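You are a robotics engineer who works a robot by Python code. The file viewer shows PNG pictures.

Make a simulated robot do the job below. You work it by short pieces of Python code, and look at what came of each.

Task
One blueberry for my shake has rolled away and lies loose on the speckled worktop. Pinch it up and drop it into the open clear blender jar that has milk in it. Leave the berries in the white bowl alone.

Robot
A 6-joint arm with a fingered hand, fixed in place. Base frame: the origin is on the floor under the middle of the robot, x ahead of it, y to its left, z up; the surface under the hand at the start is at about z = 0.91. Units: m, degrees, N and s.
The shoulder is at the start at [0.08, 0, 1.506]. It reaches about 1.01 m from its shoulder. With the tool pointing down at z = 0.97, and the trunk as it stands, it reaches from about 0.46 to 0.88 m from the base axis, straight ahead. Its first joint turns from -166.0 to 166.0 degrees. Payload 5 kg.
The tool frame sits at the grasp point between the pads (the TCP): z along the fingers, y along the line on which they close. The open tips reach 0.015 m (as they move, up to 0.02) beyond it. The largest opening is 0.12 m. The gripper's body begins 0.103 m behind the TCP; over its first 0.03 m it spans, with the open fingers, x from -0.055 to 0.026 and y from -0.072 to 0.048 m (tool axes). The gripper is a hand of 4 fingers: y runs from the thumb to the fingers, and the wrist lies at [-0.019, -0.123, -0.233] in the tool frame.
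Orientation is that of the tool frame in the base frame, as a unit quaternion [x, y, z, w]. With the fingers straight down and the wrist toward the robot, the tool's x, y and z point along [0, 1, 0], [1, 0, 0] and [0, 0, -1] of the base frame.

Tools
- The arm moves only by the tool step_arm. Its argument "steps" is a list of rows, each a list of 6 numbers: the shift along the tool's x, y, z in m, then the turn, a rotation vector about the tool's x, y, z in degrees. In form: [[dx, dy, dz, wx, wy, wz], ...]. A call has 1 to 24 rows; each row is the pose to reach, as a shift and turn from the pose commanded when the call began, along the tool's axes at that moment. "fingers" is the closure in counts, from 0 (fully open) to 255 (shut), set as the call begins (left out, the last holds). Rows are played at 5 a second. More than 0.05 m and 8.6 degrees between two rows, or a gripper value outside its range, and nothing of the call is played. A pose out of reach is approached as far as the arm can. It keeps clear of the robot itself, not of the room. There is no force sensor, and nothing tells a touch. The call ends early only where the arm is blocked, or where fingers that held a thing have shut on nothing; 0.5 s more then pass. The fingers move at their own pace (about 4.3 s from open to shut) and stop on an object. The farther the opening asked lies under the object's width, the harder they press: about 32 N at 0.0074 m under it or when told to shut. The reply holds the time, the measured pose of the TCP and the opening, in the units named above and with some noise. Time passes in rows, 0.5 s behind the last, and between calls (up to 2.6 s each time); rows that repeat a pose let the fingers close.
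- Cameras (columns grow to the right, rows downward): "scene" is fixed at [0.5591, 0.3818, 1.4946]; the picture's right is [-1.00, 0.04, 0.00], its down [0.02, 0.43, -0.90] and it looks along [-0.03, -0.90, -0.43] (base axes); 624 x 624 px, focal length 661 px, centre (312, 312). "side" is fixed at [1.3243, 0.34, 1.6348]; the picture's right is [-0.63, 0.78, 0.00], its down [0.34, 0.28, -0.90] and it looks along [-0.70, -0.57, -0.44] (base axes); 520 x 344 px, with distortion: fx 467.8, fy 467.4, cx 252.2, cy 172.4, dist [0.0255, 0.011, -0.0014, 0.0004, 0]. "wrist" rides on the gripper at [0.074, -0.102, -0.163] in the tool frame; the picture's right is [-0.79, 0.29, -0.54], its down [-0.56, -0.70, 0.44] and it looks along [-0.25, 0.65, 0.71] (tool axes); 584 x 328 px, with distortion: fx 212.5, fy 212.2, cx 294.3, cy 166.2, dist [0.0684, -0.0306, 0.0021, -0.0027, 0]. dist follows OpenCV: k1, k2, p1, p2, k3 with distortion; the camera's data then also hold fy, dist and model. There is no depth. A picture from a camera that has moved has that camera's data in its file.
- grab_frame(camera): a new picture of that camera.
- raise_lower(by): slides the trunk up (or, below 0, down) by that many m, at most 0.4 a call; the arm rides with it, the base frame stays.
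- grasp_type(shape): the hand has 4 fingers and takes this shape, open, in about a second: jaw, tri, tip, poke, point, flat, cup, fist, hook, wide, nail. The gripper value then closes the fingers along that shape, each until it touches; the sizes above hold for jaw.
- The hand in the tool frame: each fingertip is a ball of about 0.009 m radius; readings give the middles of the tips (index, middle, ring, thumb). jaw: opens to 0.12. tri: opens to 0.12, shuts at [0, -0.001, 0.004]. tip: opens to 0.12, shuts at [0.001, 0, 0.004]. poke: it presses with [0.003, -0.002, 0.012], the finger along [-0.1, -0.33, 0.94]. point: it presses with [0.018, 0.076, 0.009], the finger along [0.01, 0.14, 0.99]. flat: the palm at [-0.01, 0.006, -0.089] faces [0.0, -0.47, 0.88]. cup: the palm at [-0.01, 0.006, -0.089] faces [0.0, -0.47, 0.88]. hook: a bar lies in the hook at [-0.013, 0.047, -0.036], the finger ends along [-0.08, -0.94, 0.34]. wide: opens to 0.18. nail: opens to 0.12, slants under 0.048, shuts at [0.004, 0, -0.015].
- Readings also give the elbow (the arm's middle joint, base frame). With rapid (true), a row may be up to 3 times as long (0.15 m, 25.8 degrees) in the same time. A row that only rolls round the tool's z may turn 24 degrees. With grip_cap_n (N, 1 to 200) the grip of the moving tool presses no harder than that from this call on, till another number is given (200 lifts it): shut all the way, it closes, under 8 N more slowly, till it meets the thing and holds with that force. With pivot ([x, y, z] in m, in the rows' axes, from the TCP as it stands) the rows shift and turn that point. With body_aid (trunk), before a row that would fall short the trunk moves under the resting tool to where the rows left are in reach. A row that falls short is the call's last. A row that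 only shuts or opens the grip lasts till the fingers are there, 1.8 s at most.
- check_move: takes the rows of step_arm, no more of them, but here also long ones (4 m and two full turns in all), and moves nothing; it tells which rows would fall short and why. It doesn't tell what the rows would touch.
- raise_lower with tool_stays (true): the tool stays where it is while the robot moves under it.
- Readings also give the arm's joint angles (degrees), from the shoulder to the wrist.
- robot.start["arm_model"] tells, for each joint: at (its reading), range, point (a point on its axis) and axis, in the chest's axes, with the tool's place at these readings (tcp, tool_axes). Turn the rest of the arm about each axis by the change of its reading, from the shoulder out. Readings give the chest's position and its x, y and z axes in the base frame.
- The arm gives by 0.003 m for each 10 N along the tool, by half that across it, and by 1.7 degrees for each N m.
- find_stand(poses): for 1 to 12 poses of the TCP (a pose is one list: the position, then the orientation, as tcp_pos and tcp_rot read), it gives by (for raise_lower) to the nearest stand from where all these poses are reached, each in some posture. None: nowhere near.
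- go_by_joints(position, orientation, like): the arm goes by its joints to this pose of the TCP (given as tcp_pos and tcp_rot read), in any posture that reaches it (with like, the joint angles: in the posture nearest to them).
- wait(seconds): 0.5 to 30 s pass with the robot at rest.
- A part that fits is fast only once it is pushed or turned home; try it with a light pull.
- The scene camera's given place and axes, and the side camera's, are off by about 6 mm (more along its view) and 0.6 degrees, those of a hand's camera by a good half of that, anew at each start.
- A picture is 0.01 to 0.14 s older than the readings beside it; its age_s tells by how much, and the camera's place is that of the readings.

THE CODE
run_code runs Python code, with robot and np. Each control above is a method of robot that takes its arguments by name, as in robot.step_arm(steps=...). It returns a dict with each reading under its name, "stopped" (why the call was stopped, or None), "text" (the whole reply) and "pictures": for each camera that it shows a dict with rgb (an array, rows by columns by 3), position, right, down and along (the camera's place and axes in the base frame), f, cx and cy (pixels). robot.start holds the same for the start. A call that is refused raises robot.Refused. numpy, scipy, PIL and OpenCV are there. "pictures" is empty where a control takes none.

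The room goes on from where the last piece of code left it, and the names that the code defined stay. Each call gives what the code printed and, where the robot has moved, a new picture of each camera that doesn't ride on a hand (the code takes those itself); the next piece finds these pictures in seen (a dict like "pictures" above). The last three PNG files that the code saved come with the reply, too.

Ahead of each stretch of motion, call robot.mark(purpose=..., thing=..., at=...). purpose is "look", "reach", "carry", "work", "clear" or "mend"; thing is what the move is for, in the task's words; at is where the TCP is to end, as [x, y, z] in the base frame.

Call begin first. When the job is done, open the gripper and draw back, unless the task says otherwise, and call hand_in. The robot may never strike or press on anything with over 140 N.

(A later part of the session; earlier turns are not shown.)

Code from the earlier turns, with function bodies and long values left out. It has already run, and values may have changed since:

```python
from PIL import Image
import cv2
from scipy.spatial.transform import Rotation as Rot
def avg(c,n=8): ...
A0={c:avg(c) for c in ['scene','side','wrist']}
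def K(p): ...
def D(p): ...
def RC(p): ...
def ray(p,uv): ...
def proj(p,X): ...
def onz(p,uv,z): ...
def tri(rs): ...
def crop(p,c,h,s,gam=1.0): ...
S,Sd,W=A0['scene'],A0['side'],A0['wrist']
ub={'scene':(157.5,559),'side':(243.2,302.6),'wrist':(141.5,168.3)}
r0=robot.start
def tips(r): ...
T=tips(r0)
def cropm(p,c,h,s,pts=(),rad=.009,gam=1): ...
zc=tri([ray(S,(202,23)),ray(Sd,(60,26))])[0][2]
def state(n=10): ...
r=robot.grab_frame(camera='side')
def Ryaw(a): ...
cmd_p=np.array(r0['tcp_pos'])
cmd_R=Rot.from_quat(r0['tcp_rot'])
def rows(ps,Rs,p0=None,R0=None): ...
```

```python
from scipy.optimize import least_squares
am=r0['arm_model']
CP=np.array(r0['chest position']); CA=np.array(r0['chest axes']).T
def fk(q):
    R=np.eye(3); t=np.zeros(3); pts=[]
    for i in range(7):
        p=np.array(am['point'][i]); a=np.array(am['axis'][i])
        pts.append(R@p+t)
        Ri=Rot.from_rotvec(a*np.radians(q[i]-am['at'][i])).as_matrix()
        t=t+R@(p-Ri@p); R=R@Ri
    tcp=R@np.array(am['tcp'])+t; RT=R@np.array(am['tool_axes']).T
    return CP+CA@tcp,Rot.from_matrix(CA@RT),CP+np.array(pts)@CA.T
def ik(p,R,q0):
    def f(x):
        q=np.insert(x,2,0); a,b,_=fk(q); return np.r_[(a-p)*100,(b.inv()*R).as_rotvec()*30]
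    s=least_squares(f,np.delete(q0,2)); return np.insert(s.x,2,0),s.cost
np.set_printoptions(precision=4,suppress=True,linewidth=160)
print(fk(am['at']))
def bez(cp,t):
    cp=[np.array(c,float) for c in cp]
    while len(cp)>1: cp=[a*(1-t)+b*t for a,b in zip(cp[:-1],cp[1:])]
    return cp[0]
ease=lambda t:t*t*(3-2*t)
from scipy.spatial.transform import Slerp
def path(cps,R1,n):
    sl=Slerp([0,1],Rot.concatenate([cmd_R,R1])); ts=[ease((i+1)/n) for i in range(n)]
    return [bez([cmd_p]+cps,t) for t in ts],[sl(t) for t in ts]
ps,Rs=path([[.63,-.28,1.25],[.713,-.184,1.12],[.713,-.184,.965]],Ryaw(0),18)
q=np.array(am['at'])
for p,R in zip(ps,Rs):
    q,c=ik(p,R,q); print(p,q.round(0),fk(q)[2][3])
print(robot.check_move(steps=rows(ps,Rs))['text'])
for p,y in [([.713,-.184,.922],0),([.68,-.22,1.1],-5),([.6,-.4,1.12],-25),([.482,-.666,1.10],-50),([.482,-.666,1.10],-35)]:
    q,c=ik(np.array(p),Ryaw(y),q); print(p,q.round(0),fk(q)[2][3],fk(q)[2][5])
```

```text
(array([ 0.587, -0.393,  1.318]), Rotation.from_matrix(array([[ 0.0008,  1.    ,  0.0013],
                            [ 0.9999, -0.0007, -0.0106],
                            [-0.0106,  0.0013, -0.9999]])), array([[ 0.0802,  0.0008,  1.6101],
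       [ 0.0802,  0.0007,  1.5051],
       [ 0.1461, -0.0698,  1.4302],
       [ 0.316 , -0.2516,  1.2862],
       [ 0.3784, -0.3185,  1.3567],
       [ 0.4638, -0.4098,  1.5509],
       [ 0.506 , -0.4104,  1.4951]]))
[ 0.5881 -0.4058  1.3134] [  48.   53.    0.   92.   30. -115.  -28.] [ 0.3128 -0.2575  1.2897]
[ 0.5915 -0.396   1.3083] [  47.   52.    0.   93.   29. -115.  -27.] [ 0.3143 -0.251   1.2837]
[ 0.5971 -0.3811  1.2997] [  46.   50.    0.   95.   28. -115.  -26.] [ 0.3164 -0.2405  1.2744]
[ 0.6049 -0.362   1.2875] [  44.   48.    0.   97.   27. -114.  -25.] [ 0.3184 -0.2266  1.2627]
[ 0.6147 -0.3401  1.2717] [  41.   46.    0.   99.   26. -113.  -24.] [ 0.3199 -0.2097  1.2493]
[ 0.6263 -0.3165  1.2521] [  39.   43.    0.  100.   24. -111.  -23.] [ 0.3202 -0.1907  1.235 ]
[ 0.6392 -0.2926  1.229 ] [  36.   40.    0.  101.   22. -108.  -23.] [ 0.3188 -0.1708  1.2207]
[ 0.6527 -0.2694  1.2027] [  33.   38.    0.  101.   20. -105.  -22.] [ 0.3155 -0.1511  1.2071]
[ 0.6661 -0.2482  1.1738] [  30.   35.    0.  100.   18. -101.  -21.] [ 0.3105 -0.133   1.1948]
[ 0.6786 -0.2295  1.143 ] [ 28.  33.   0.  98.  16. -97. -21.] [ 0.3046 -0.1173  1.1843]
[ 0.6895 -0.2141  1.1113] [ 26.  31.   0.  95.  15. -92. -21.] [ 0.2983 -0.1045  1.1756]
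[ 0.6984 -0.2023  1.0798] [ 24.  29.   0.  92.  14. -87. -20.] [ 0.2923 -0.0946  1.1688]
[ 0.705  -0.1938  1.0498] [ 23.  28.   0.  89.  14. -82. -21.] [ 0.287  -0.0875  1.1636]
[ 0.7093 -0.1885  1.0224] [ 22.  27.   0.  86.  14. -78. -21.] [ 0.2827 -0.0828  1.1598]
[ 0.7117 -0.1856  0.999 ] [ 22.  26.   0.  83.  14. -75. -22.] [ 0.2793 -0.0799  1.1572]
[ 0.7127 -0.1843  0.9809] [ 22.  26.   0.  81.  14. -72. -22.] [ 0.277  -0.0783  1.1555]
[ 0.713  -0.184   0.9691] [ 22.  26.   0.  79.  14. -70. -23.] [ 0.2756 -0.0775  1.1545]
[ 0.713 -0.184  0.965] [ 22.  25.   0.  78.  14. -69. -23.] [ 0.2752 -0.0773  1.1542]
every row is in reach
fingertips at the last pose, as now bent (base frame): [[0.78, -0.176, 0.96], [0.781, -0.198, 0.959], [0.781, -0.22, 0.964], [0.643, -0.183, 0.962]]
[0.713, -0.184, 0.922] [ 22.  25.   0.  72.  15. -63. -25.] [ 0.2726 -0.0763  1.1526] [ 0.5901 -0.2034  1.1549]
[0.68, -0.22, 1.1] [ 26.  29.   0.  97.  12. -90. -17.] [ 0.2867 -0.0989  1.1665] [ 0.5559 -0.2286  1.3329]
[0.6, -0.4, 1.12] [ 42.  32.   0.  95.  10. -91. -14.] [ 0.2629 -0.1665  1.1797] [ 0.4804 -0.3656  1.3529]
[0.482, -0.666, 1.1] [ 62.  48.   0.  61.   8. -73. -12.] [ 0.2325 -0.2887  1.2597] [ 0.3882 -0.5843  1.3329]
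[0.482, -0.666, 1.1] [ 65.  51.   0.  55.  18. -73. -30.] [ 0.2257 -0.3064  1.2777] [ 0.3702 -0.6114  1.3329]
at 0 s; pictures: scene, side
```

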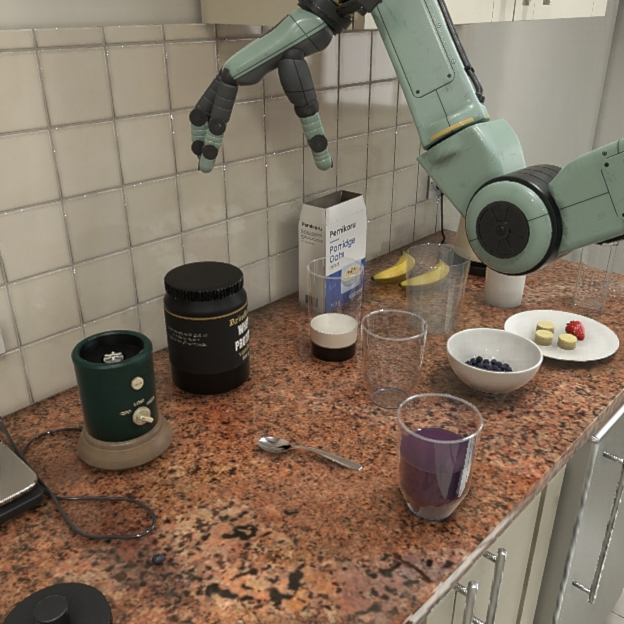

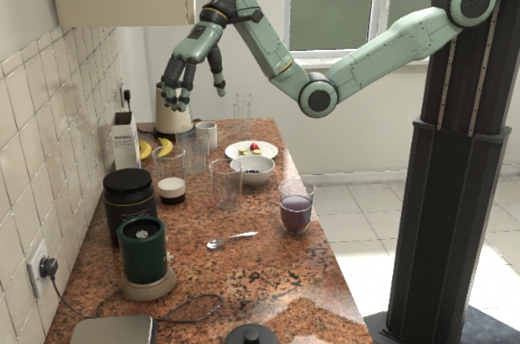

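```python
def go(ps,Rs,**kw):
    global cmd_p,cmd_R
    r=robot.step_arm(steps=rows(ps,Rs),**kw)
    cmd_p=np.array(ps[-1],float); cmd_R=Rs[-1]
    print(r['stopped']); print(r['text']); return r
robot.mark(purpose='reach',thing='loose blueberry',at=[.713,-.184,.923])
r=robot.grasp_type(shape='tip'); print(r['text'])
ps,Rs=path([[.63,-.28,1.25],[.713,-.185,1.12],[.713,-.185,.96]],Ryaw(0),18)
r1=go(ps,Rs,fingers=180)
A1={c:avg(c) for c in ['scene','side','wrist']}
T=tips(r1); print(T)
B=np.array([.713,-.184,.917])
Image.fromarray(np.hstack([cropm(A1['scene'],(158,520),60,8,list(T)),cropm(A1['side'],(243,290),30,16,list(T))])).save('a.png')
Image.fromarray(A1['wrist']['rgb']).resize((1752,984),Image.LANCZOS).save('wrist.png')
```

```text
clock: 0.9
tcp_pos: [0.5881, -0.4092, 1.3143]
tcp_rot: [0.708, 0.706, 0.002, 0.0]
finger_gap: 0.1158
shape: tip
fingertips: [[0.0004, 0.0646, 0.0055], [-0.0118, -0.0043, -0.0501], [-0.0334, -0.0081, -0.0628], [0.0005, -0.0699, 0.0017]]
joint angles: [47.0, 52.2, 0.0, 95.1, 29.1, -116.5, -26.7]
elbow: [0.3155, -0.2531, 1.2874]
trunk travel left (down, up): [-0.785, 0.055]
chest position: [0.0006, -0.0171, 1.5064]
chest axes: [[1.0, -0.0001, -0.0002], [0.0001, 0.9999, 0.0119], [0.0002, -0.0119, 0.9999]]
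None
clock: 5.6
tcp_pos: [0.7149, -0.1829, 0.9588]
tcp_rot: [0.707, 0.707, 0.001, -0.001]
finger_gap: 0.035
shape: tip
fingertips: [[-0.0002, 0.0267, 0.0034], [-0.0114, -0.0041, -0.0557], [-0.0333, -0.0075, -0.0659], [0.0002, -0.0278, 0.0042]]
joint angles: [22.0, 24.3, 0.0, 79.7, 14.1, -69.3, -22.8]
elbow: [0.2678, -0.076, 1.1524]
joints allow a turn about the tool's z of: [120.0, -70.0]
trunk travel left (down, up): [-0.785, 0.055]
chest position: [0.0104, -0.0013, 1.5071]
chest axes: [[1.0, 0.0, -0.0071], [0.0, 1.0, 0.0006], [0.0071, -0.0006, 1.0]]
[[ 0.7416 -0.1831  0.9554]
 [ 0.7108 -0.1945  1.0145]
 [ 0.7074 -0.2164  1.0246]
 [ 0.6871 -0.1827  0.9546]]
at 6 s; pictures: scene, side, a.png, wrist.png
```

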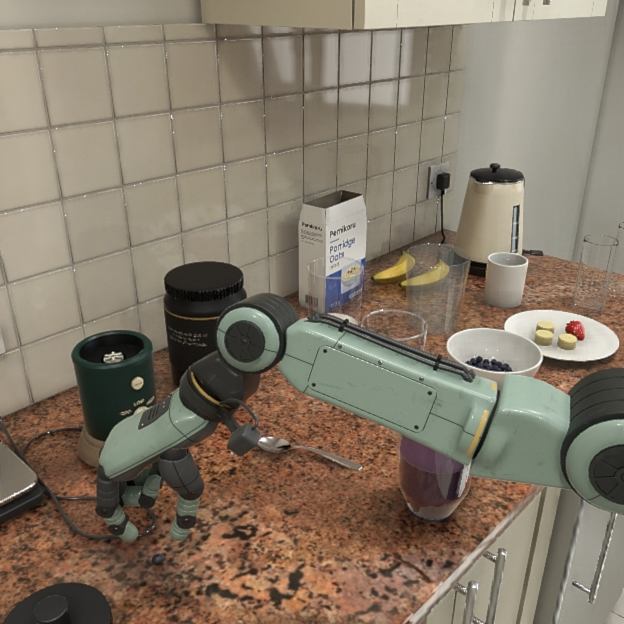

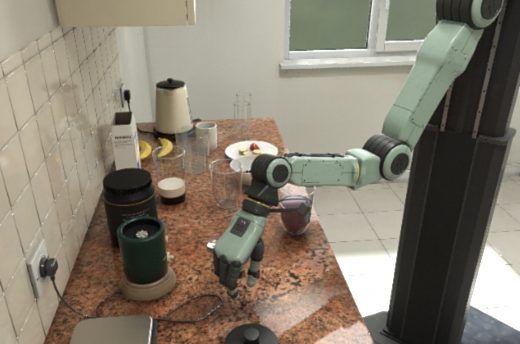

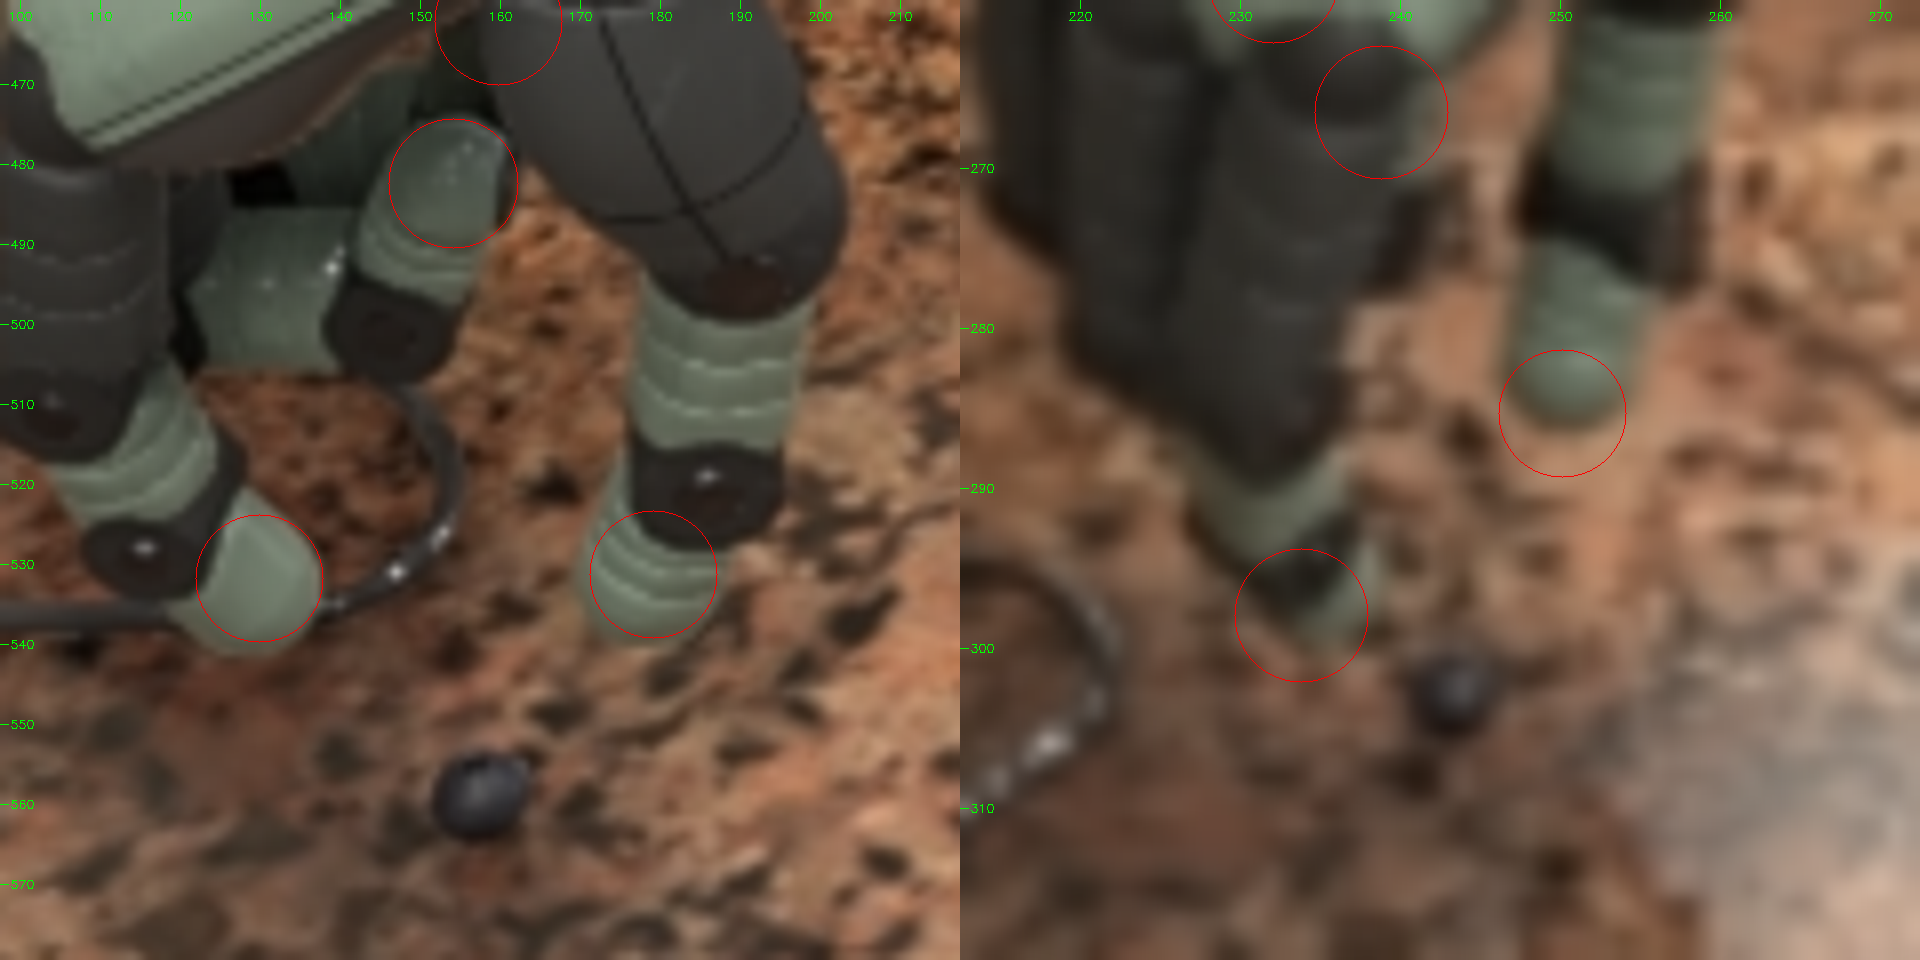

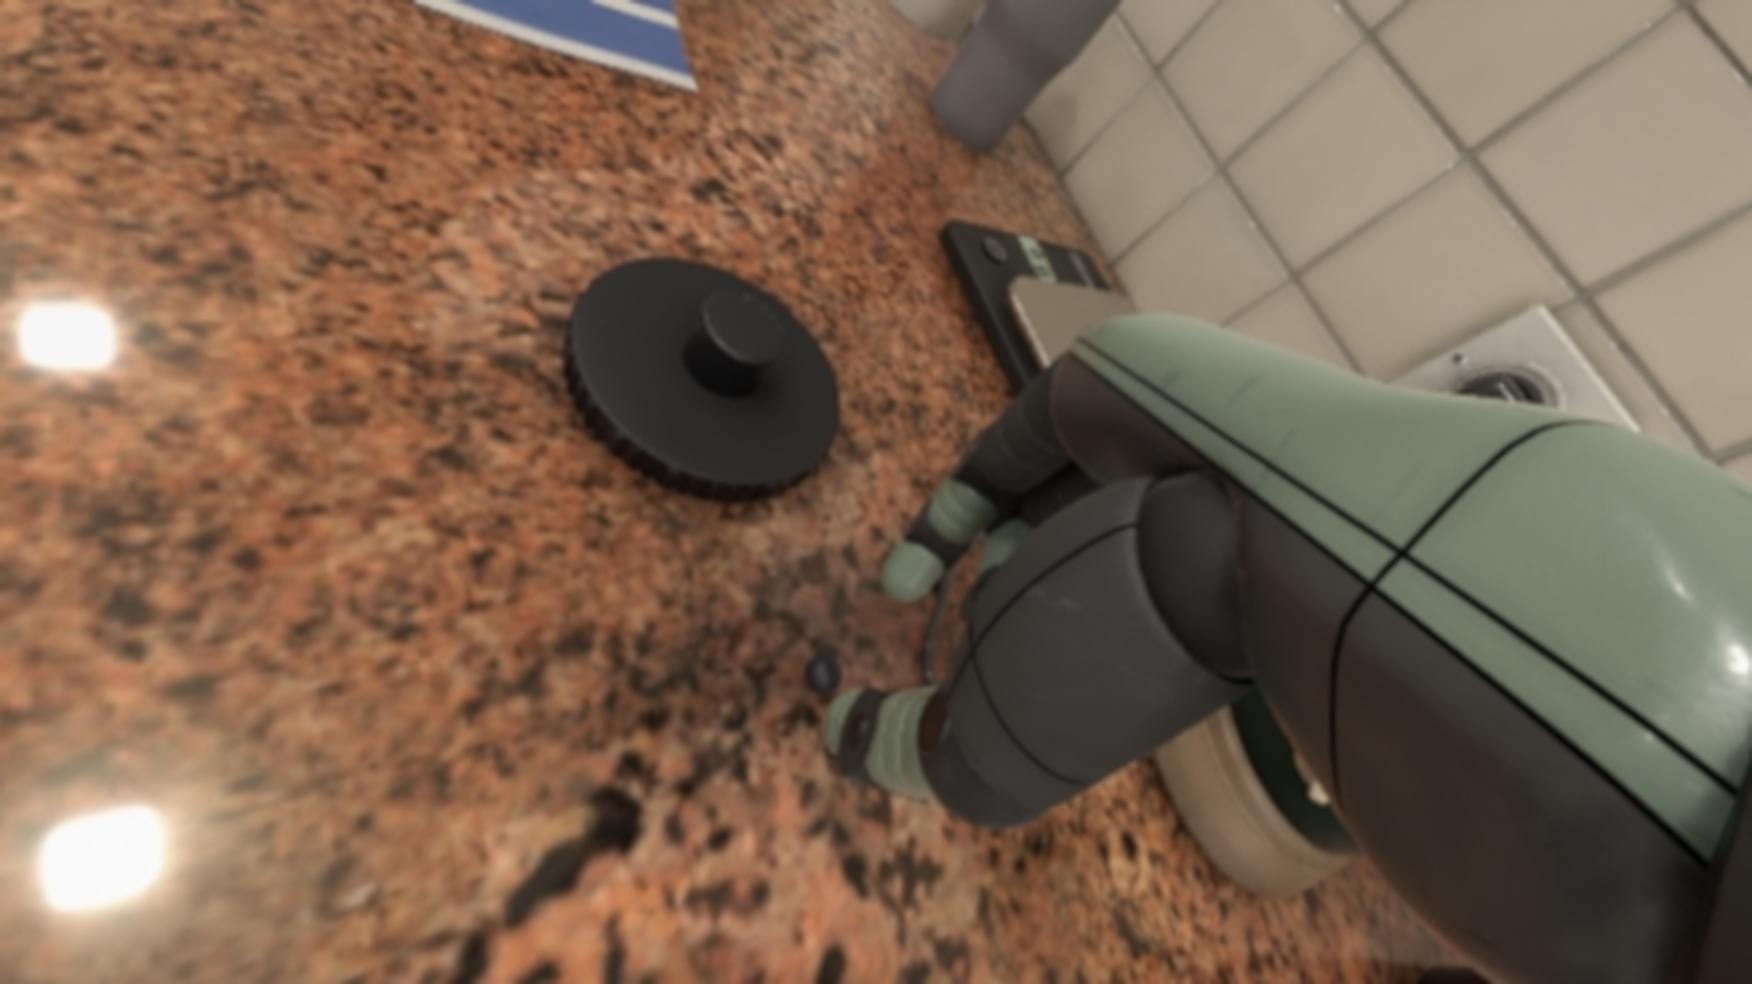

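```python
W1=A1['wrist']
print({k:v for k,v in W1.items() if k!='rgb'})
Image.fromarray(cropm(W1,(288,218),40,12,[T[0],T[3]],gam=.75)).save('a.png')
res=.001; gx=np.arange(.45,.95,res); gy=np.arange(-.5,.05,res)
GX,GY=np.meshgrid(gx,gy); G=np.c_[GX.ravel(),GY.ravel(),np.full(GX.size,.91)]
def ortho(p):
    uv=proj(p,G).astype(np.float32); Y=(G-p['position'])@RC(p)
    bad=(Y[:,2]<=0)|(np.hypot(Y[:,0],Y[:,1])>1.6*Y[:,2]); uv[bad]=-10
    uv=uv.reshape(*GX.shape,2)
    return cv2.remap(p['rgb'],uv[...,0],uv[...,1],cv2.INTER_CUBIC)
V={'S':S,'Sd':Sd,'W0':W,'W1':W1}
O={k:ortho(v) for k,v in V.items()}
Image.fromarray(np.vstack([np.hstack([O['S'],O['Sd']]),np.hstack([O['W0'],O['W1']])])).resize((1500,1650)).save('b.png')
def g(im):
    a=im[...,0].astype(np.float32); return cv2.GaussianBlur(a,(0,0),1.5)-cv2.GaussianBlur(a,(0,0),8)
Gs={k:g(v) for k,v in O.items()}
M=[]
h=18;sr=14
for a,b in [('S','Sd'),('S','W0'),('S','W1'),('W0','W1'),('Sd','W0'),('Sd','W1')]:
    L=[]
    for i in range(40,len(gy)-40,18):
        for j in range(40,len(gx)-40,18):
            ok=True
            for k in (a,b):
                pa=O[k][i-h:i+h+1,j-h:j+h+1].astype(int)
                if np.mean(pa[...,0]>pa[...,2]+8)<.96: ok=False
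            if not ok: continue
            m=cv2.matchTemplate(Gs[b][i-h-sr:i+h+sr+1,j-h-sr:j+h+sr+1],Gs[a][i-h:i+h+1,j-h:j+h+1],cv2.TM_CCOEFF_NORMED)
            y,x=np.unravel_index(m.argmax(),m.shape)
            if m.max()<.8 or min(x,y)==0 or max(x,y)==2*sr: continue
            dx=x-sr+.5*(m[y,x-1]-m[y,x+1])/(m[y,x-1]-2*m[y,x]+m[y,x+1]); dy=y-sr+.5*(m[y-1,x]-m[y+1,x])/(m[y-1,x]-2*m[y,x]+m[y+1,x])
            Xa=np.array([gx[j],gy[i],.91]); Xb=Xa+[dx*res,dy*res,0]
            M.append((a,b,proj(V[a],Xa)[0],proj(V[b],Xb)[0])); L.append((dx,dy))
    print(a,b,len(L),np.median(L,0) if L else None,np.std(L,0) if L else None)
```

```text
{'position': array([ 0.612 , -0.1116,  1.1228]), 'right': array([ 0.288 , -0.79  ,  0.5411]), 'down': array([-0.7001, -0.5593, -0.444 ]), 'along': array([ 0.6535, -0.251 , -0.7142]), 'f': 212.5, 'cx': 294.3, 'cy': 166.2, 'fy': 212.2, 'dist': array([ 0.0684, -0.0306,  0.0021, -0.0027,  0.    ]), 'model': 'radial', 'age_s': 0.092}
S Sd 297 [-7.6288 -5.3074] [0.567  1.6791]
S W0 290 [-0.1945 -4.3443] [0.281  0.4467]
S W1 45 [-1.1736 -7.3552] [1.0858 1.6215]
W0 W1 128 [-0.8861 -1.4458] [1.5059 1.8968]
Sd W0 300 [7.518  1.0504] [0.6102 0.9565]
Sd W1 53 [ 6.3415 -0.5514] [0.593  2.3317]
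at 6 s; pictures: a.png, b.png
```

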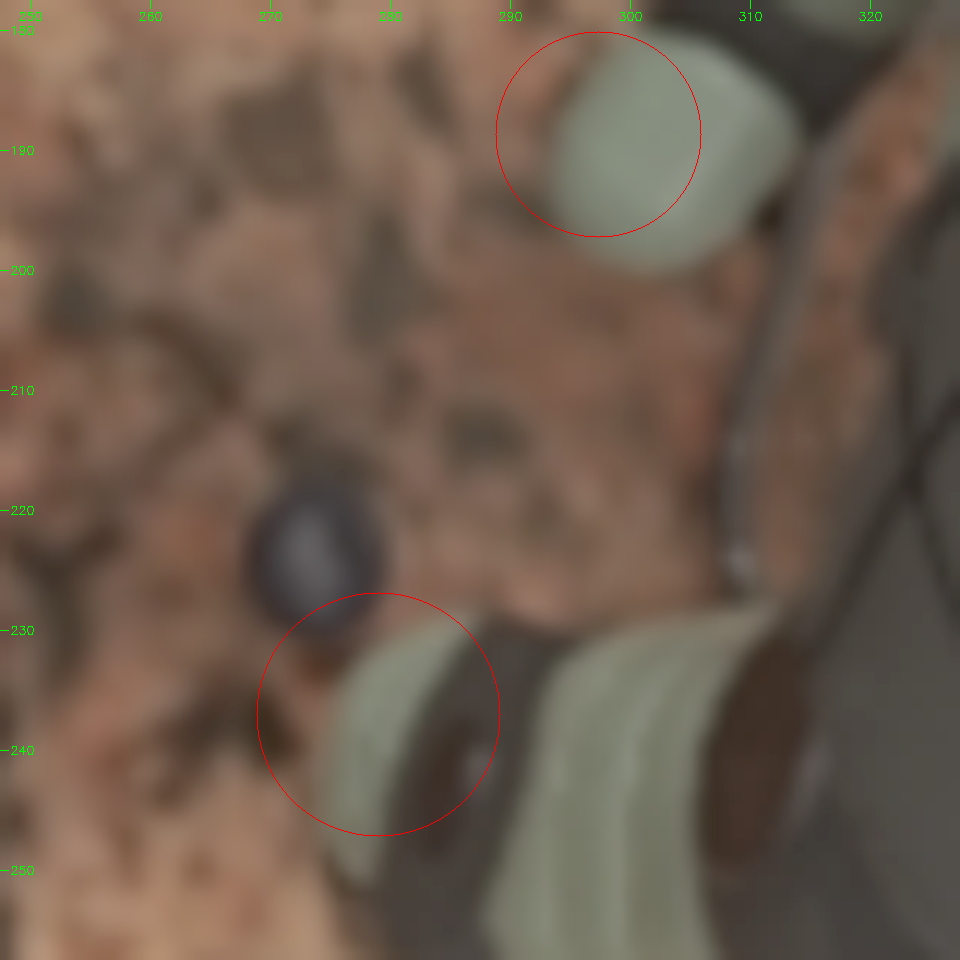

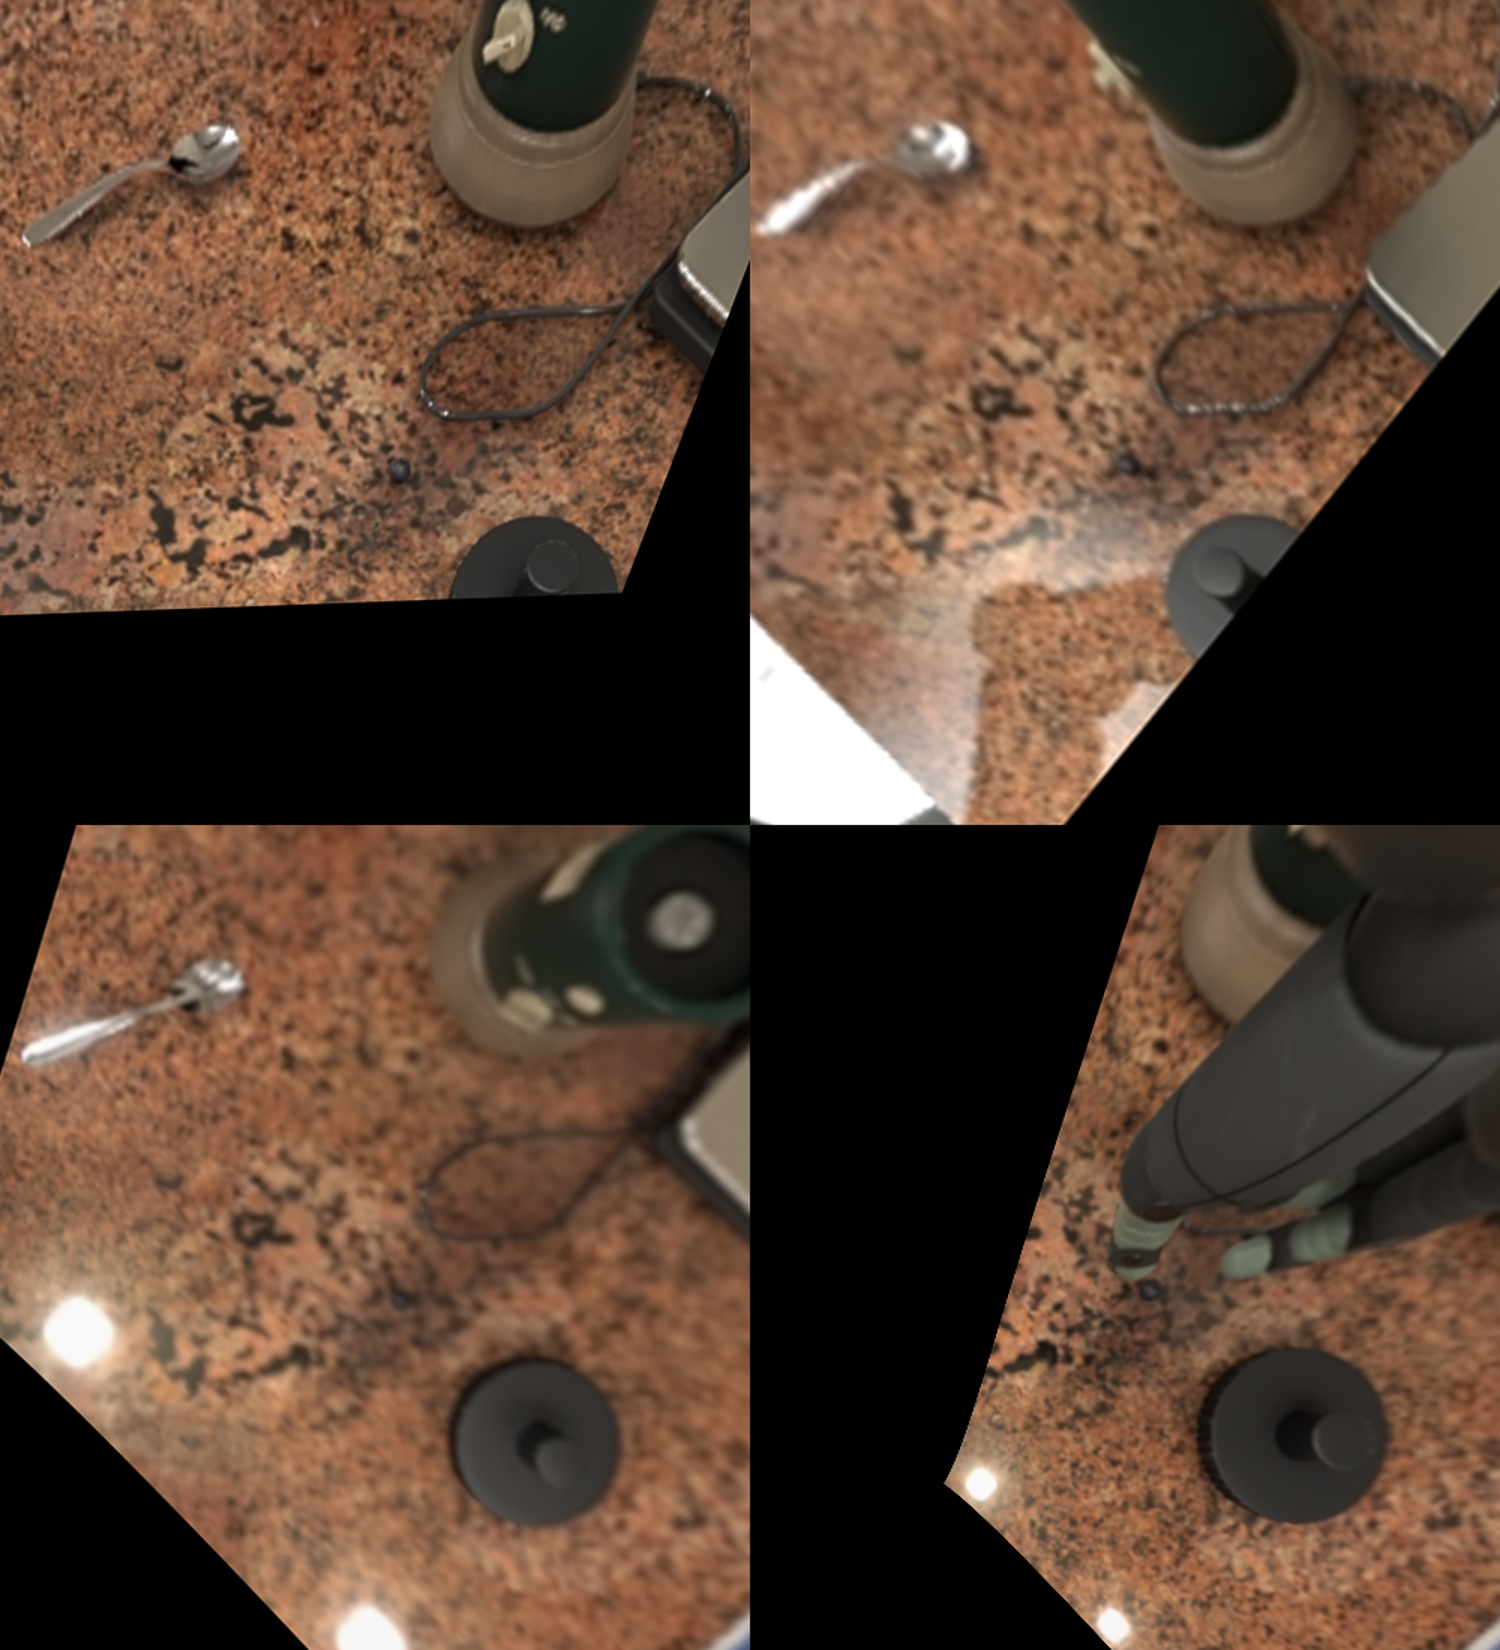

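```python
def adj(p,x,dp=None):
    q=dict(p); R0=RC(p); u,s,vt=np.linalg.svd(R0); R0=u@vt
    R=R0@Rot.from_rotvec(x[3:6]).as_matrix(); pos=p['position']+R0@x[:3]
    if dp is not None:
        R=Rot.from_rotvec(dp[3:6]).as_matrix()@R; pos=pos+dp[:3]
    q['position']=pos; q['right'],q['down'],q['along']=R.T; return q
T0=tips(r0);T1=tips(r1)
TO=[('S',T0[0],(206,165.8)),('S',T0[3],(322.5,162.5)),('Sd',T0[0],(182,107.7)),('Sd',T0[3],(221.3,92.6)),
('W0',T0[0],(306.5,159.5)),('W0',T0[1],(321.3,170)),('W0',T0[2],(337.5,178.5)),
('S',T1[0],(129.3,532.7)),('S',T1[3],(178,531.5)),('S',T1[1],(153,482.5)),('Sd',T1[3],(250.3,283)),('Sd',T1[0],(234.8,296.3)),('W1',T1[0],(302,191.3)),('W1',T1[3],(284,241))]
BO=[('S',(157.3,559)),('Sd',(243.2,302.6)),('W0',(141.5,168.3)),('W1',(273.7,224.2))]
def onzs(p,uv,z):
    x=cv2.undistortPoints(np.array(uv,float)[:,None],K(p),D(p))[:,0]; d=np.c_[x,np.ones(len(x))]@RC(p).T
    return p['position']+d*((z-p['position'][2])/d[:,2])[:,None]
MG={}
for a,b,ua,ubb in M: MG.setdefault((a,b),[]).append(np.r_[ua,ubb])
MG={k:np.array(v) for k,v in MG.items()}
def cams(x): return {'S':adj(S,x[0:6]),'Sd':adj(Sd,x[6:12]),'W0':adj(W,x[12:18],x[18:24]),'W1':adj(W1,x[12:18],x[24:30])}
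sig=np.r_[[.005,.005,.008],[.008]*3,[.005,.005,.008],[.008]*3,[.003,.003,.004],[.005]*3,[.0005]*3,[.0015]*3,[.0005]*3,[.0015]*3]
def resid(x,v=False):
    C=cams(x); out=[x[:30]/sig]
    for (a,b),m in MG.items():
        e=(onzs(C[a],m[:,:2],x[30])-onzs(C[b],m[:,2:],x[30]))[:,:2]; out.append(e.ravel()/.0008)
        if v: print(a,b,np.median(abs(e),0)*1000)
    for k,X,u in TO:
        e=proj(C[k],X)[0]-u; out.append(e/(1. if k[0]=='W' else .7))
        if v: print(k,e)
    for k,u in BO:
        e=proj(C[k],x[31:34])[0]-u; out.append(e/.4)
        if v: print('berry',k,e)
    return np.concatenate(out)
s=least_squares(resid,np.r_[np.zeros(30),.91,B],loss='soft_l1',x_scale=.001); X=s.x
resid(X,True); print(X[:30].reshape(5,6)); print('z0, berry',X[30:], np.sqrt(np.diag(np.linalg.inv(s.jac.T@s.jac)))[30:])
C=cams(X)
print('rim',tri([ray(C['S'],(335,267)),ray(C['Sd'],(168.5,151.8))]))
print('milk',tri([ray(C['S'],(333.7,323)),ray(C['Sd'],(170.8,183))]))
zb=(X[31:]-C['W1']['position'])@C['W1']['along']; print('size',np.array([11.3,13])*zb/212.5)
print('tcp from wrist cam',W1['position']-cmd_R.apply([.074,-.102,-.163]), W['position']-Rot.from_quat(r0['tcp_rot']).apply([.074,-.102,-.163]))
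print(robot.check_move(steps=[[0,0,0,0,0,0]]))
```

```text
S Sd [0.113  0.1098]
S W0 [0.0723 0.0821]
S W1 [0.0896 0.0863]
W0 W1 [0.1065 0.0959]
Sd W0 [0.1068 0.1035]
Sd W1 [0.1179 0.1549]
S [ 0.2784 -0.4584]
S [ 0.8785 -0.4404]
Sd [-0.3537 -0.0976]
Sd [-0.3903 -0.2688]
W0 [-0.3669 -0.2652]
W0 [-0.7719  0.258 ]
W0 [0.2435 0.4785]
S [-0.7841  0.2853]
S [0.094  1.0591]
S [-0.0219  1.0028]
Sd [-0.1405  0.3332]
Sd [-0.7426 -0.376 ]
W1 [ 0.5725 -0.0749]
W1 [ 0.9323 -0.0672]
berry S [ 0.1006 -0.01  ]
berry Sd [0.1098 0.3637]
berry W0 [-0.2332  0.1233]
berry W1 [ 0.2688 -0.0999]
[[-0.0024 -0.0034  0.0058 -0.0045  0.0027 -0.0025]
 [-0.0012 -0.0003 -0.0058 -0.0031  0.0023  0.0049]
 [-0.0038 -0.0019  0.0029 -0.001  -0.004   0.0019]
 [-0.0003 -0.0005  0.     -0.0001 -0.0001  0.0004]
 [ 0.0004  0.0007 -0.0001  0.0004  0.0003 -0.0004]]
z0, berry [ 0.9111  0.7133 -0.1813  0.9172] [0.0007 0.0005 0.0007 0.0009]
rim (array([ 0.4817, -0.6644,  1.0744]), [0.00036301970618992816, 0.0003630197061896797])
milk (array([ 0.4818, -0.6667,  0.9673]), [0.0001656310847554719, 0.0001656310847552315])
size [0.0121 0.0139]
tcp from wrist cam [ 0.714  -0.1856  0.9598] [ 0.5883 -0.4101  1.3152]
{'stopped': None, 'text': 'every row is in reach\nfingertips at the last pose, as now bent (base frame): [[0.739, -0.185, 0.955], [0.708, -0.195, 1.015], [0.704, -0.217, 1.025], [0.684, -0.184, 0.955]]', 'every row is in reach': '', 'fingertips at the last pose, as now bent (base frame)': [[0.739, -0.185, 0.955], [0.708, -0.195, 1.015], [0.704, -0.217, 1.025], [0.684, -0.184, 0.955]], 'pictures': {}}
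at 6 s; pictures: scene, side
```

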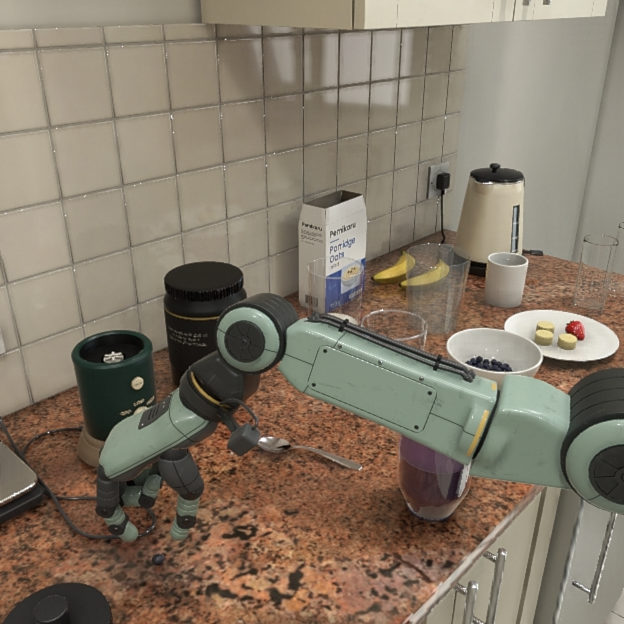

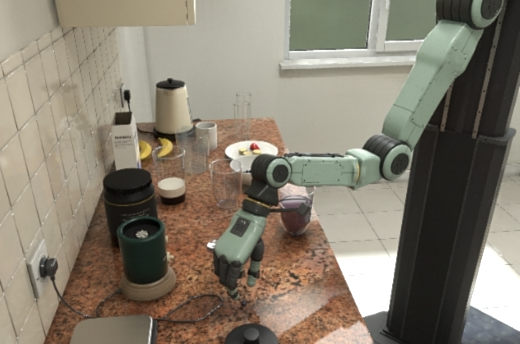

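```python
A1b={c:avg(c,12) for c in ['scene','side','wrist']}
print(A1b['wrist']['position'],W1['position'])
print(np.array([robot.grab_frame(camera='wrist')['pictures']['wrist']['position'] for i in range(5)]))
for c,(u,v) in [('scene',(150,500)),('side',(240,270)),('wrist',(200,220))]:
    a=A1[c]['rgb'][v-32:v+32,u-32:u+32,1].astype(np.float32); b=A1b[c]['rgb'][v-32:v+32,u-32:u+32,1].astype(np.float32)
    print(c,cv2.findTransformECC(a,b,np.eye(2,3,dtype=np.float32),cv2.MOTION_TRANSLATION)[1][:,2])
Rt0=Rot.from_quat(r0['tcp_rot']).as_matrix()
Rm=Rt0.T@RC(W); pm=np.array([.074,-.102,-.163])
def toolpose(w):
    R=Rot.from_matrix(RC(w)@Rm.T); return w['position']-R.apply(pm),R
F0=np.array(r0['fingertips']);F1=np.array(r1['fingertips'])
TO2=[('S',0,0,(206,165.8)),('S',0,3,(322.5,162.5)),('Sd',0,0,(182,107.7)),('Sd',0,3,(221.3,92.6)),
('W0',0,0,(306.5,159.5)),('W0',0,1,(321.3,170)),('W0',0,2,(337.5,178.5)),
('S',1,0,(129.3,532.7)),('S',1,3,(178,531.5)),('S',1,1,(153,482.5)),('Sd',1,3,(250.3,283)),('Sd',1,0,(234.8,296.3)),('W1',1,0,(302,191.3)),('W1',1,3,(284,241))]
def TT(x):
    o=[]
    for w,F,d in [(W,F0,x[18:24]),(W1,F1,x[24:30])]:
        p,R=toolpose(w); Tt=p+R.apply(F+x[34:37]); o.append(w['position']+d[:3]+Rot.from_rotvec(d[3:]).apply(Tt-w['position']))
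    return o
def resid2(x,v=False):
    global TO
    t=TT(x); TO=[(k,t[i][j],u) for k,i,j,u in TO2]
    return np.r_[resid(x,v),x[34:37]/.0007]
s=least_squares(resid2,np.r_[X,0,0,0],loss='soft_l1',x_scale=.001); X2=s.x
resid2(X2,True); print(X2[:30].reshape(5,6),X2[30:]); t=TT(X2)[1]; mid=(t[0]+t[3])/2
print('mid',mid,'berry-mid',X2[31:34]-mid,'surface-mid',X2[30]-mid[2])
C=cams(X2)
Cs={'scene':adj(A1b['scene'],X2[:6]),'side':adj(A1b['side'],X2[6:12]),'wrist':adj(A1b['wrist'],X2[12:18],X2[24:30])}
Image.fromarray(np.hstack([cropm(Cs['scene'],(155,535),40,8,[t[0],t[3]],.0085),cropm(Cs['side'],(243,290),20,16,[t[0],t[3]],.0085),cropm(Cs['wrist'],(288,218),40,8,[t[0],t[3]],.0085)])).save('a.png')
```

```text
[ 0.612  -0.1116  1.1228] [ 0.612  -0.1116  1.1228]
[[ 0.612  -0.1116  1.1228]
 [ 0.612  -0.1116  1.1228]
 [ 0.612  -0.1116  1.1228]
 [ 0.612  -0.1116  1.1228]
 [ 0.612  -0.1116  1.1228]]
scene [ 0.0036 -0.    ]
side [-0.003 -0.004]
wrist [ 0.0012 -0.0057]
S Sd [0.1121 0.1095]
S W0 [0.0708 0.0814]
S W1 [0.0958 0.0898]
W0 W1 [0.1055 0.1032]
Sd W0 [0.1042 0.108 ]
Sd W1 [0.1151 0.1599]
S [-0.3816 -0.1687]
S [ 0.4949 -0.1197]
Sd [-0.5158  0.1274]
Sd [-0.3808 -0.0828]
W0 [-0.4445 -0.6997]
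W0 [-0.8697 -0.1559]
W0 [0.1234 0.0794]
S [-0.5336 -0.0708]
S [0.462  0.8463]
S [0.4369 0.589 ]
Sd [0.0699 0.0822]
Sd [-0.5891 -0.6743]
W1 [ 0.7427 -0.0769]
W1 [0.8718 0.2294]
berry S [ 0.0996 -0.0084]
berry Sd [0.1126 0.3637]
berry W0 [-0.2333  0.1214]
berry W1 [ 0.2728 -0.0981]
[[-0.0017 -0.0045  0.0089 -0.0045  0.001  -0.0034]
 [-0.0011 -0.001  -0.0029 -0.0031  0.0006  0.0041]
 [-0.0022 -0.001   0.0036  0.0001 -0.0046  0.0005]
 [-0.0001 -0.0004 -0.0003 -0.0002 -0.      0.0004]
 [ 0.0001  0.0005  0.0002  0.0005  0.0004 -0.0004]] [ 0.9119  0.7132 -0.1832  0.9179 -0.     -0.0001 -0.    ]
mid [ 0.7138 -0.1846  0.9563] berry-mid [-0.0006  0.0014 -0.0383] surface-mid -0.044359244367529915
at 6 s; pictures: a.png
```

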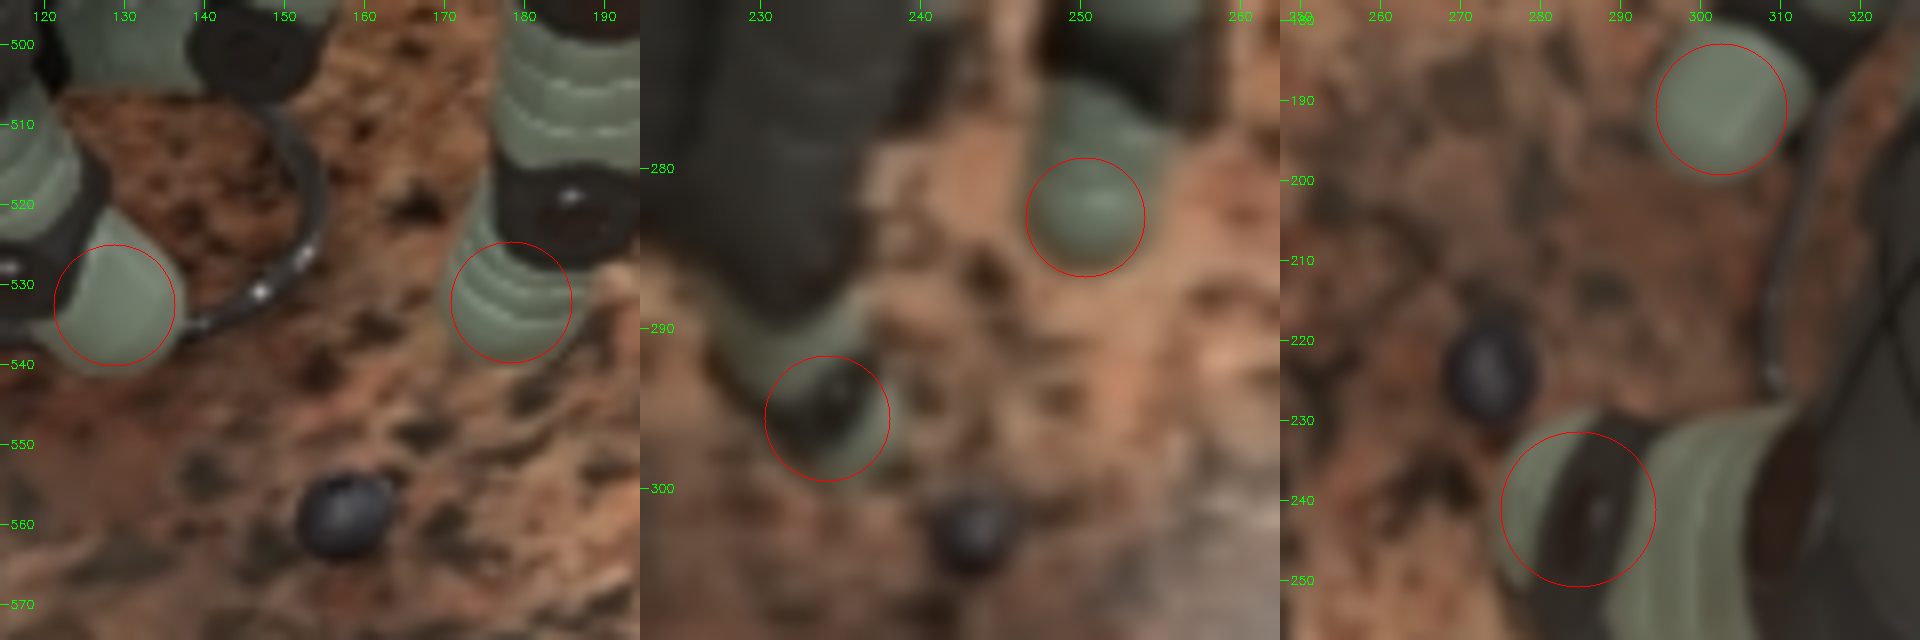

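```python
tgt=cmd_p+np.array([-.0008,.0015,-.0346])
robot.mark(purpose='reach',thing='loose blueberry',at=tgt.tolist())
ps,Rs=path([tgt+[0,0,.012],tgt],Ryaw(0),6)
r2=go(ps,Rs,fingers=200,grip_cap_n=3)
def look(r):
    A={c:avg(c) for c in ['scene','side','wrist']}
    Cs={'scene':adj(A['scene'],X2[:6]),'side':adj(A['side'],X2[6:12]),'wrist':adj(A['wrist'],X2[12:18],X2[24:30])}
    p,R=toolpose(A['wrist']); t=p+R.apply(np.array(r['fingertips'])); d=X2[24:30]; w=A['wrist']
    t=w['position']+d[:3]+Rot.from_rotvec(d[3:]).apply(t-w['position']); m=(t[0]+t[3])/2
    print('tcp',p,'tips',t[0],t[3],'mid',m)
    ims=[]
    for c,h,s_ in [('scene',40,8),('side',20,16),('wrist',32,10)]:
        ims.append(cropm(Cs[c],proj(Cs[c],m)[0],h,s_,[t[0],t[3]],.0085,.7))
    Image.fromarray(np.hstack(ims)).save('a.png')
    return Cs,t,m
Cs,t,m=look(r2); print(X2[31:34]-m,proj(Cs['wrist'],X2[31:34]))
```

```text
None
clock: 7.3
tcp_pos: [0.7118, -0.1824, 0.9255]
tcp_rot: [0.708, 0.706, 0.002, 0.0]
finger_gap: 0.0276
shape: tip
fingertips: [[0.0011, 0.0225, 0.004], [-0.0116, -0.0039, -0.0563], [-0.0329, -0.009, -0.0664], [-0.0001, -0.0221, 0.0034]]
joint angles: [21.8, 23.7, 0.0, 74.9, 14.6, -63.9, -24.1]
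elbow: [0.2654, -0.0713, 1.1451]
joints allow a turn about the tool's z of: [110.0, -60.0]
trunk travel left (down, up): [-0.785, 0.055]
chest position: [0.009, -0.001, 1.5073]
chest axes: [[1.0, 0.0, -0.0062], [0.0, 1.0, 0.0006], [0.0062, -0.0006, 1.0]]
tcp [ 0.7132 -0.181   0.9257] tips [ 0.7357 -0.1793  0.922 ] [ 0.6911 -0.1805  0.9223] mid [ 0.7134 -0.1799  0.9221]
[-0.0002 -0.0033 -0.0042] [[294.7972 216.0002]]
at 7 s; pictures: scene, side, a.png
```

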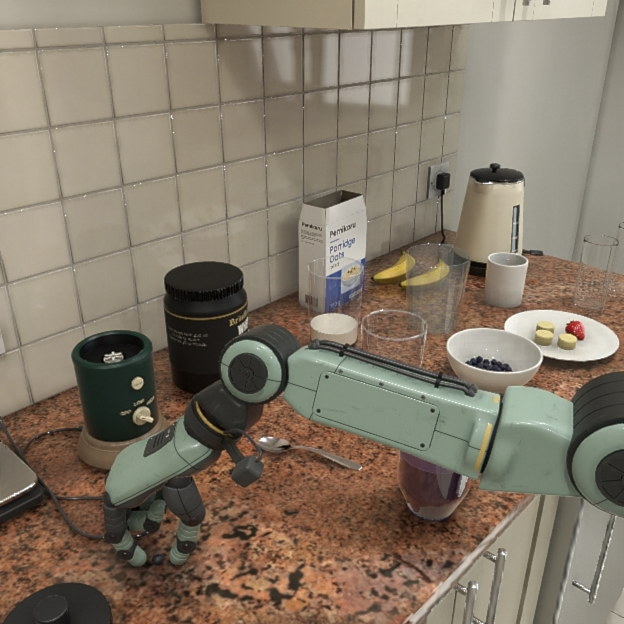

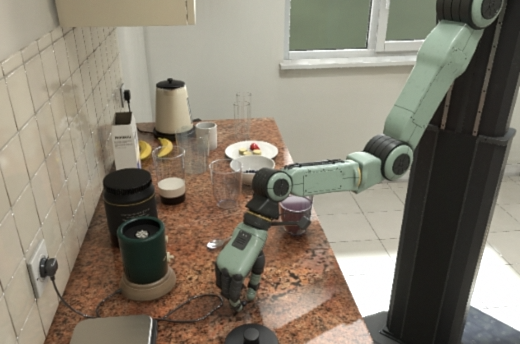

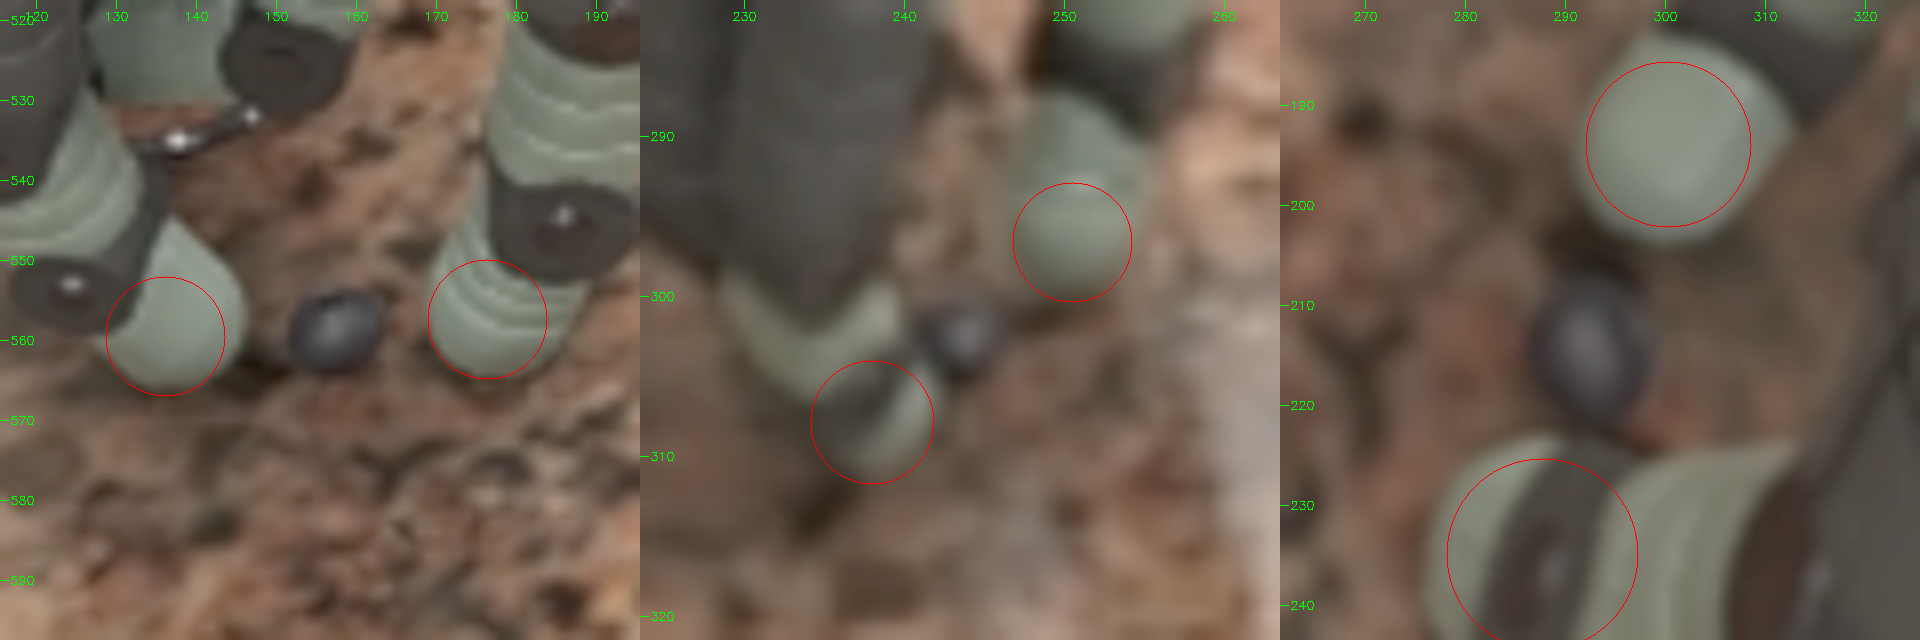

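```python
def relocate(w):
    Oa=ortho(C['W1']); Ob=ortho(w); ga,gb=g(Oa),g(Ob); P3=[];U=[]
    h=16;sr=8
    for i in range(40,len(gy)-40,14):
        for j in range(40,len(gx)-40,14):
            if any(np.mean(o[i-h:i+h+1,j-h:j+h+1,0].astype(int)>o[i-h:i+h+1,j-h:j+h+1,2].astype(int)+8)<.96 for o in (Oa,Ob)): continue
            m=cv2.matchTemplate(gb[i-h-sr:i+h+sr+1,j-h-sr:j+h+sr+1],ga[i-h:i+h+1,j-h:j+h+1],cv2.TM_CCOEFF_NORMED)
            y,x=np.unravel_index(m.argmax(),m.shape)
            if m.max()<.85 or min(x,y)==0 or max(x,y)==2*sr: continue
            dx=x-sr+.5*(m[y,x-1]-m[y,x+1])/(m[y,x-1]-2*m[y,x]+m[y,x+1]); dy=y-sr+.5*(m[y-1,x]-m[y+1,x])/(m[y-1,x]-2*m[y,x]+m[y+1,x])
            Xa=np.array([gx[j],gy[i],.91]); P3.append(onz(C['W1'],proj(C['W1'],Xa)[0],X2[30])); U.append(proj(w,Xa+[dx*res,dy*res,0])[0])
    s=least_squares(lambda x:(proj(adj(w,x),np.array(P3))-U).ravel()/.2,np.zeros(6),loss='soft_l1',x_scale=.001)
    print(len(U),s.x,np.median(abs(s.fun))*.2); return adj(w,s.x)
w2=relocate(Cs['wrist']); print('cam moved',w2['position']-C['W1']['position'],proj(w2,X2[31:34]))
ti=tri([ray(C['S'],(138,557.5)),ray(C['Sd'],(238.3,307.3)),ray(w2,(299.5,195))]); tt=tri([ray(C['S'],(176.5,557.3)),ray(C['Sd'],(250.3,296.5)),ray(w2,(286.5,234))])
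tb=tri([ray(C['S'],(157.3,559)),ray(C['Sd'],(243.4,302.7)),ray(w2,(292.7,214.2))])
print(ti,tt,tb,tb[0]-(ti[0]+tt[0])/2)
m2=w2['position']+RC(w2)@RC(C['W1']).T@(mid-C['W1']['position']); print(m2,X2[31:34]-m2)
```

```text
205 [ 0.0019  0.0012 -0.     -0.0006  0.0007 -0.0005] 0.048266225133389185
cam moved [-0.002   0.0018 -0.0339] [[292.6127 214.6128]]
(array([ 0.7339, -0.181 ,  0.9223]), [0.0006682423894948475, 0.000960586559430278, 0.0003766797441249829]) (array([ 0.6911, -0.1814,  0.9222]), [0.0003563724292656405, 0.0001694665407395991, 0.0004099294568072795]) (array([ 0.7132, -0.1828,  0.9186]), [0.0002209314331032561, 0.00021020111068336826, 3.364193640841169e-05]) [ 0.0007 -0.0017 -0.0036]
[ 0.7122 -0.1828  0.9226] [ 0.001  -0.0004 -0.0047]
at 7 s; pictures: none, as the robot has not moved
```

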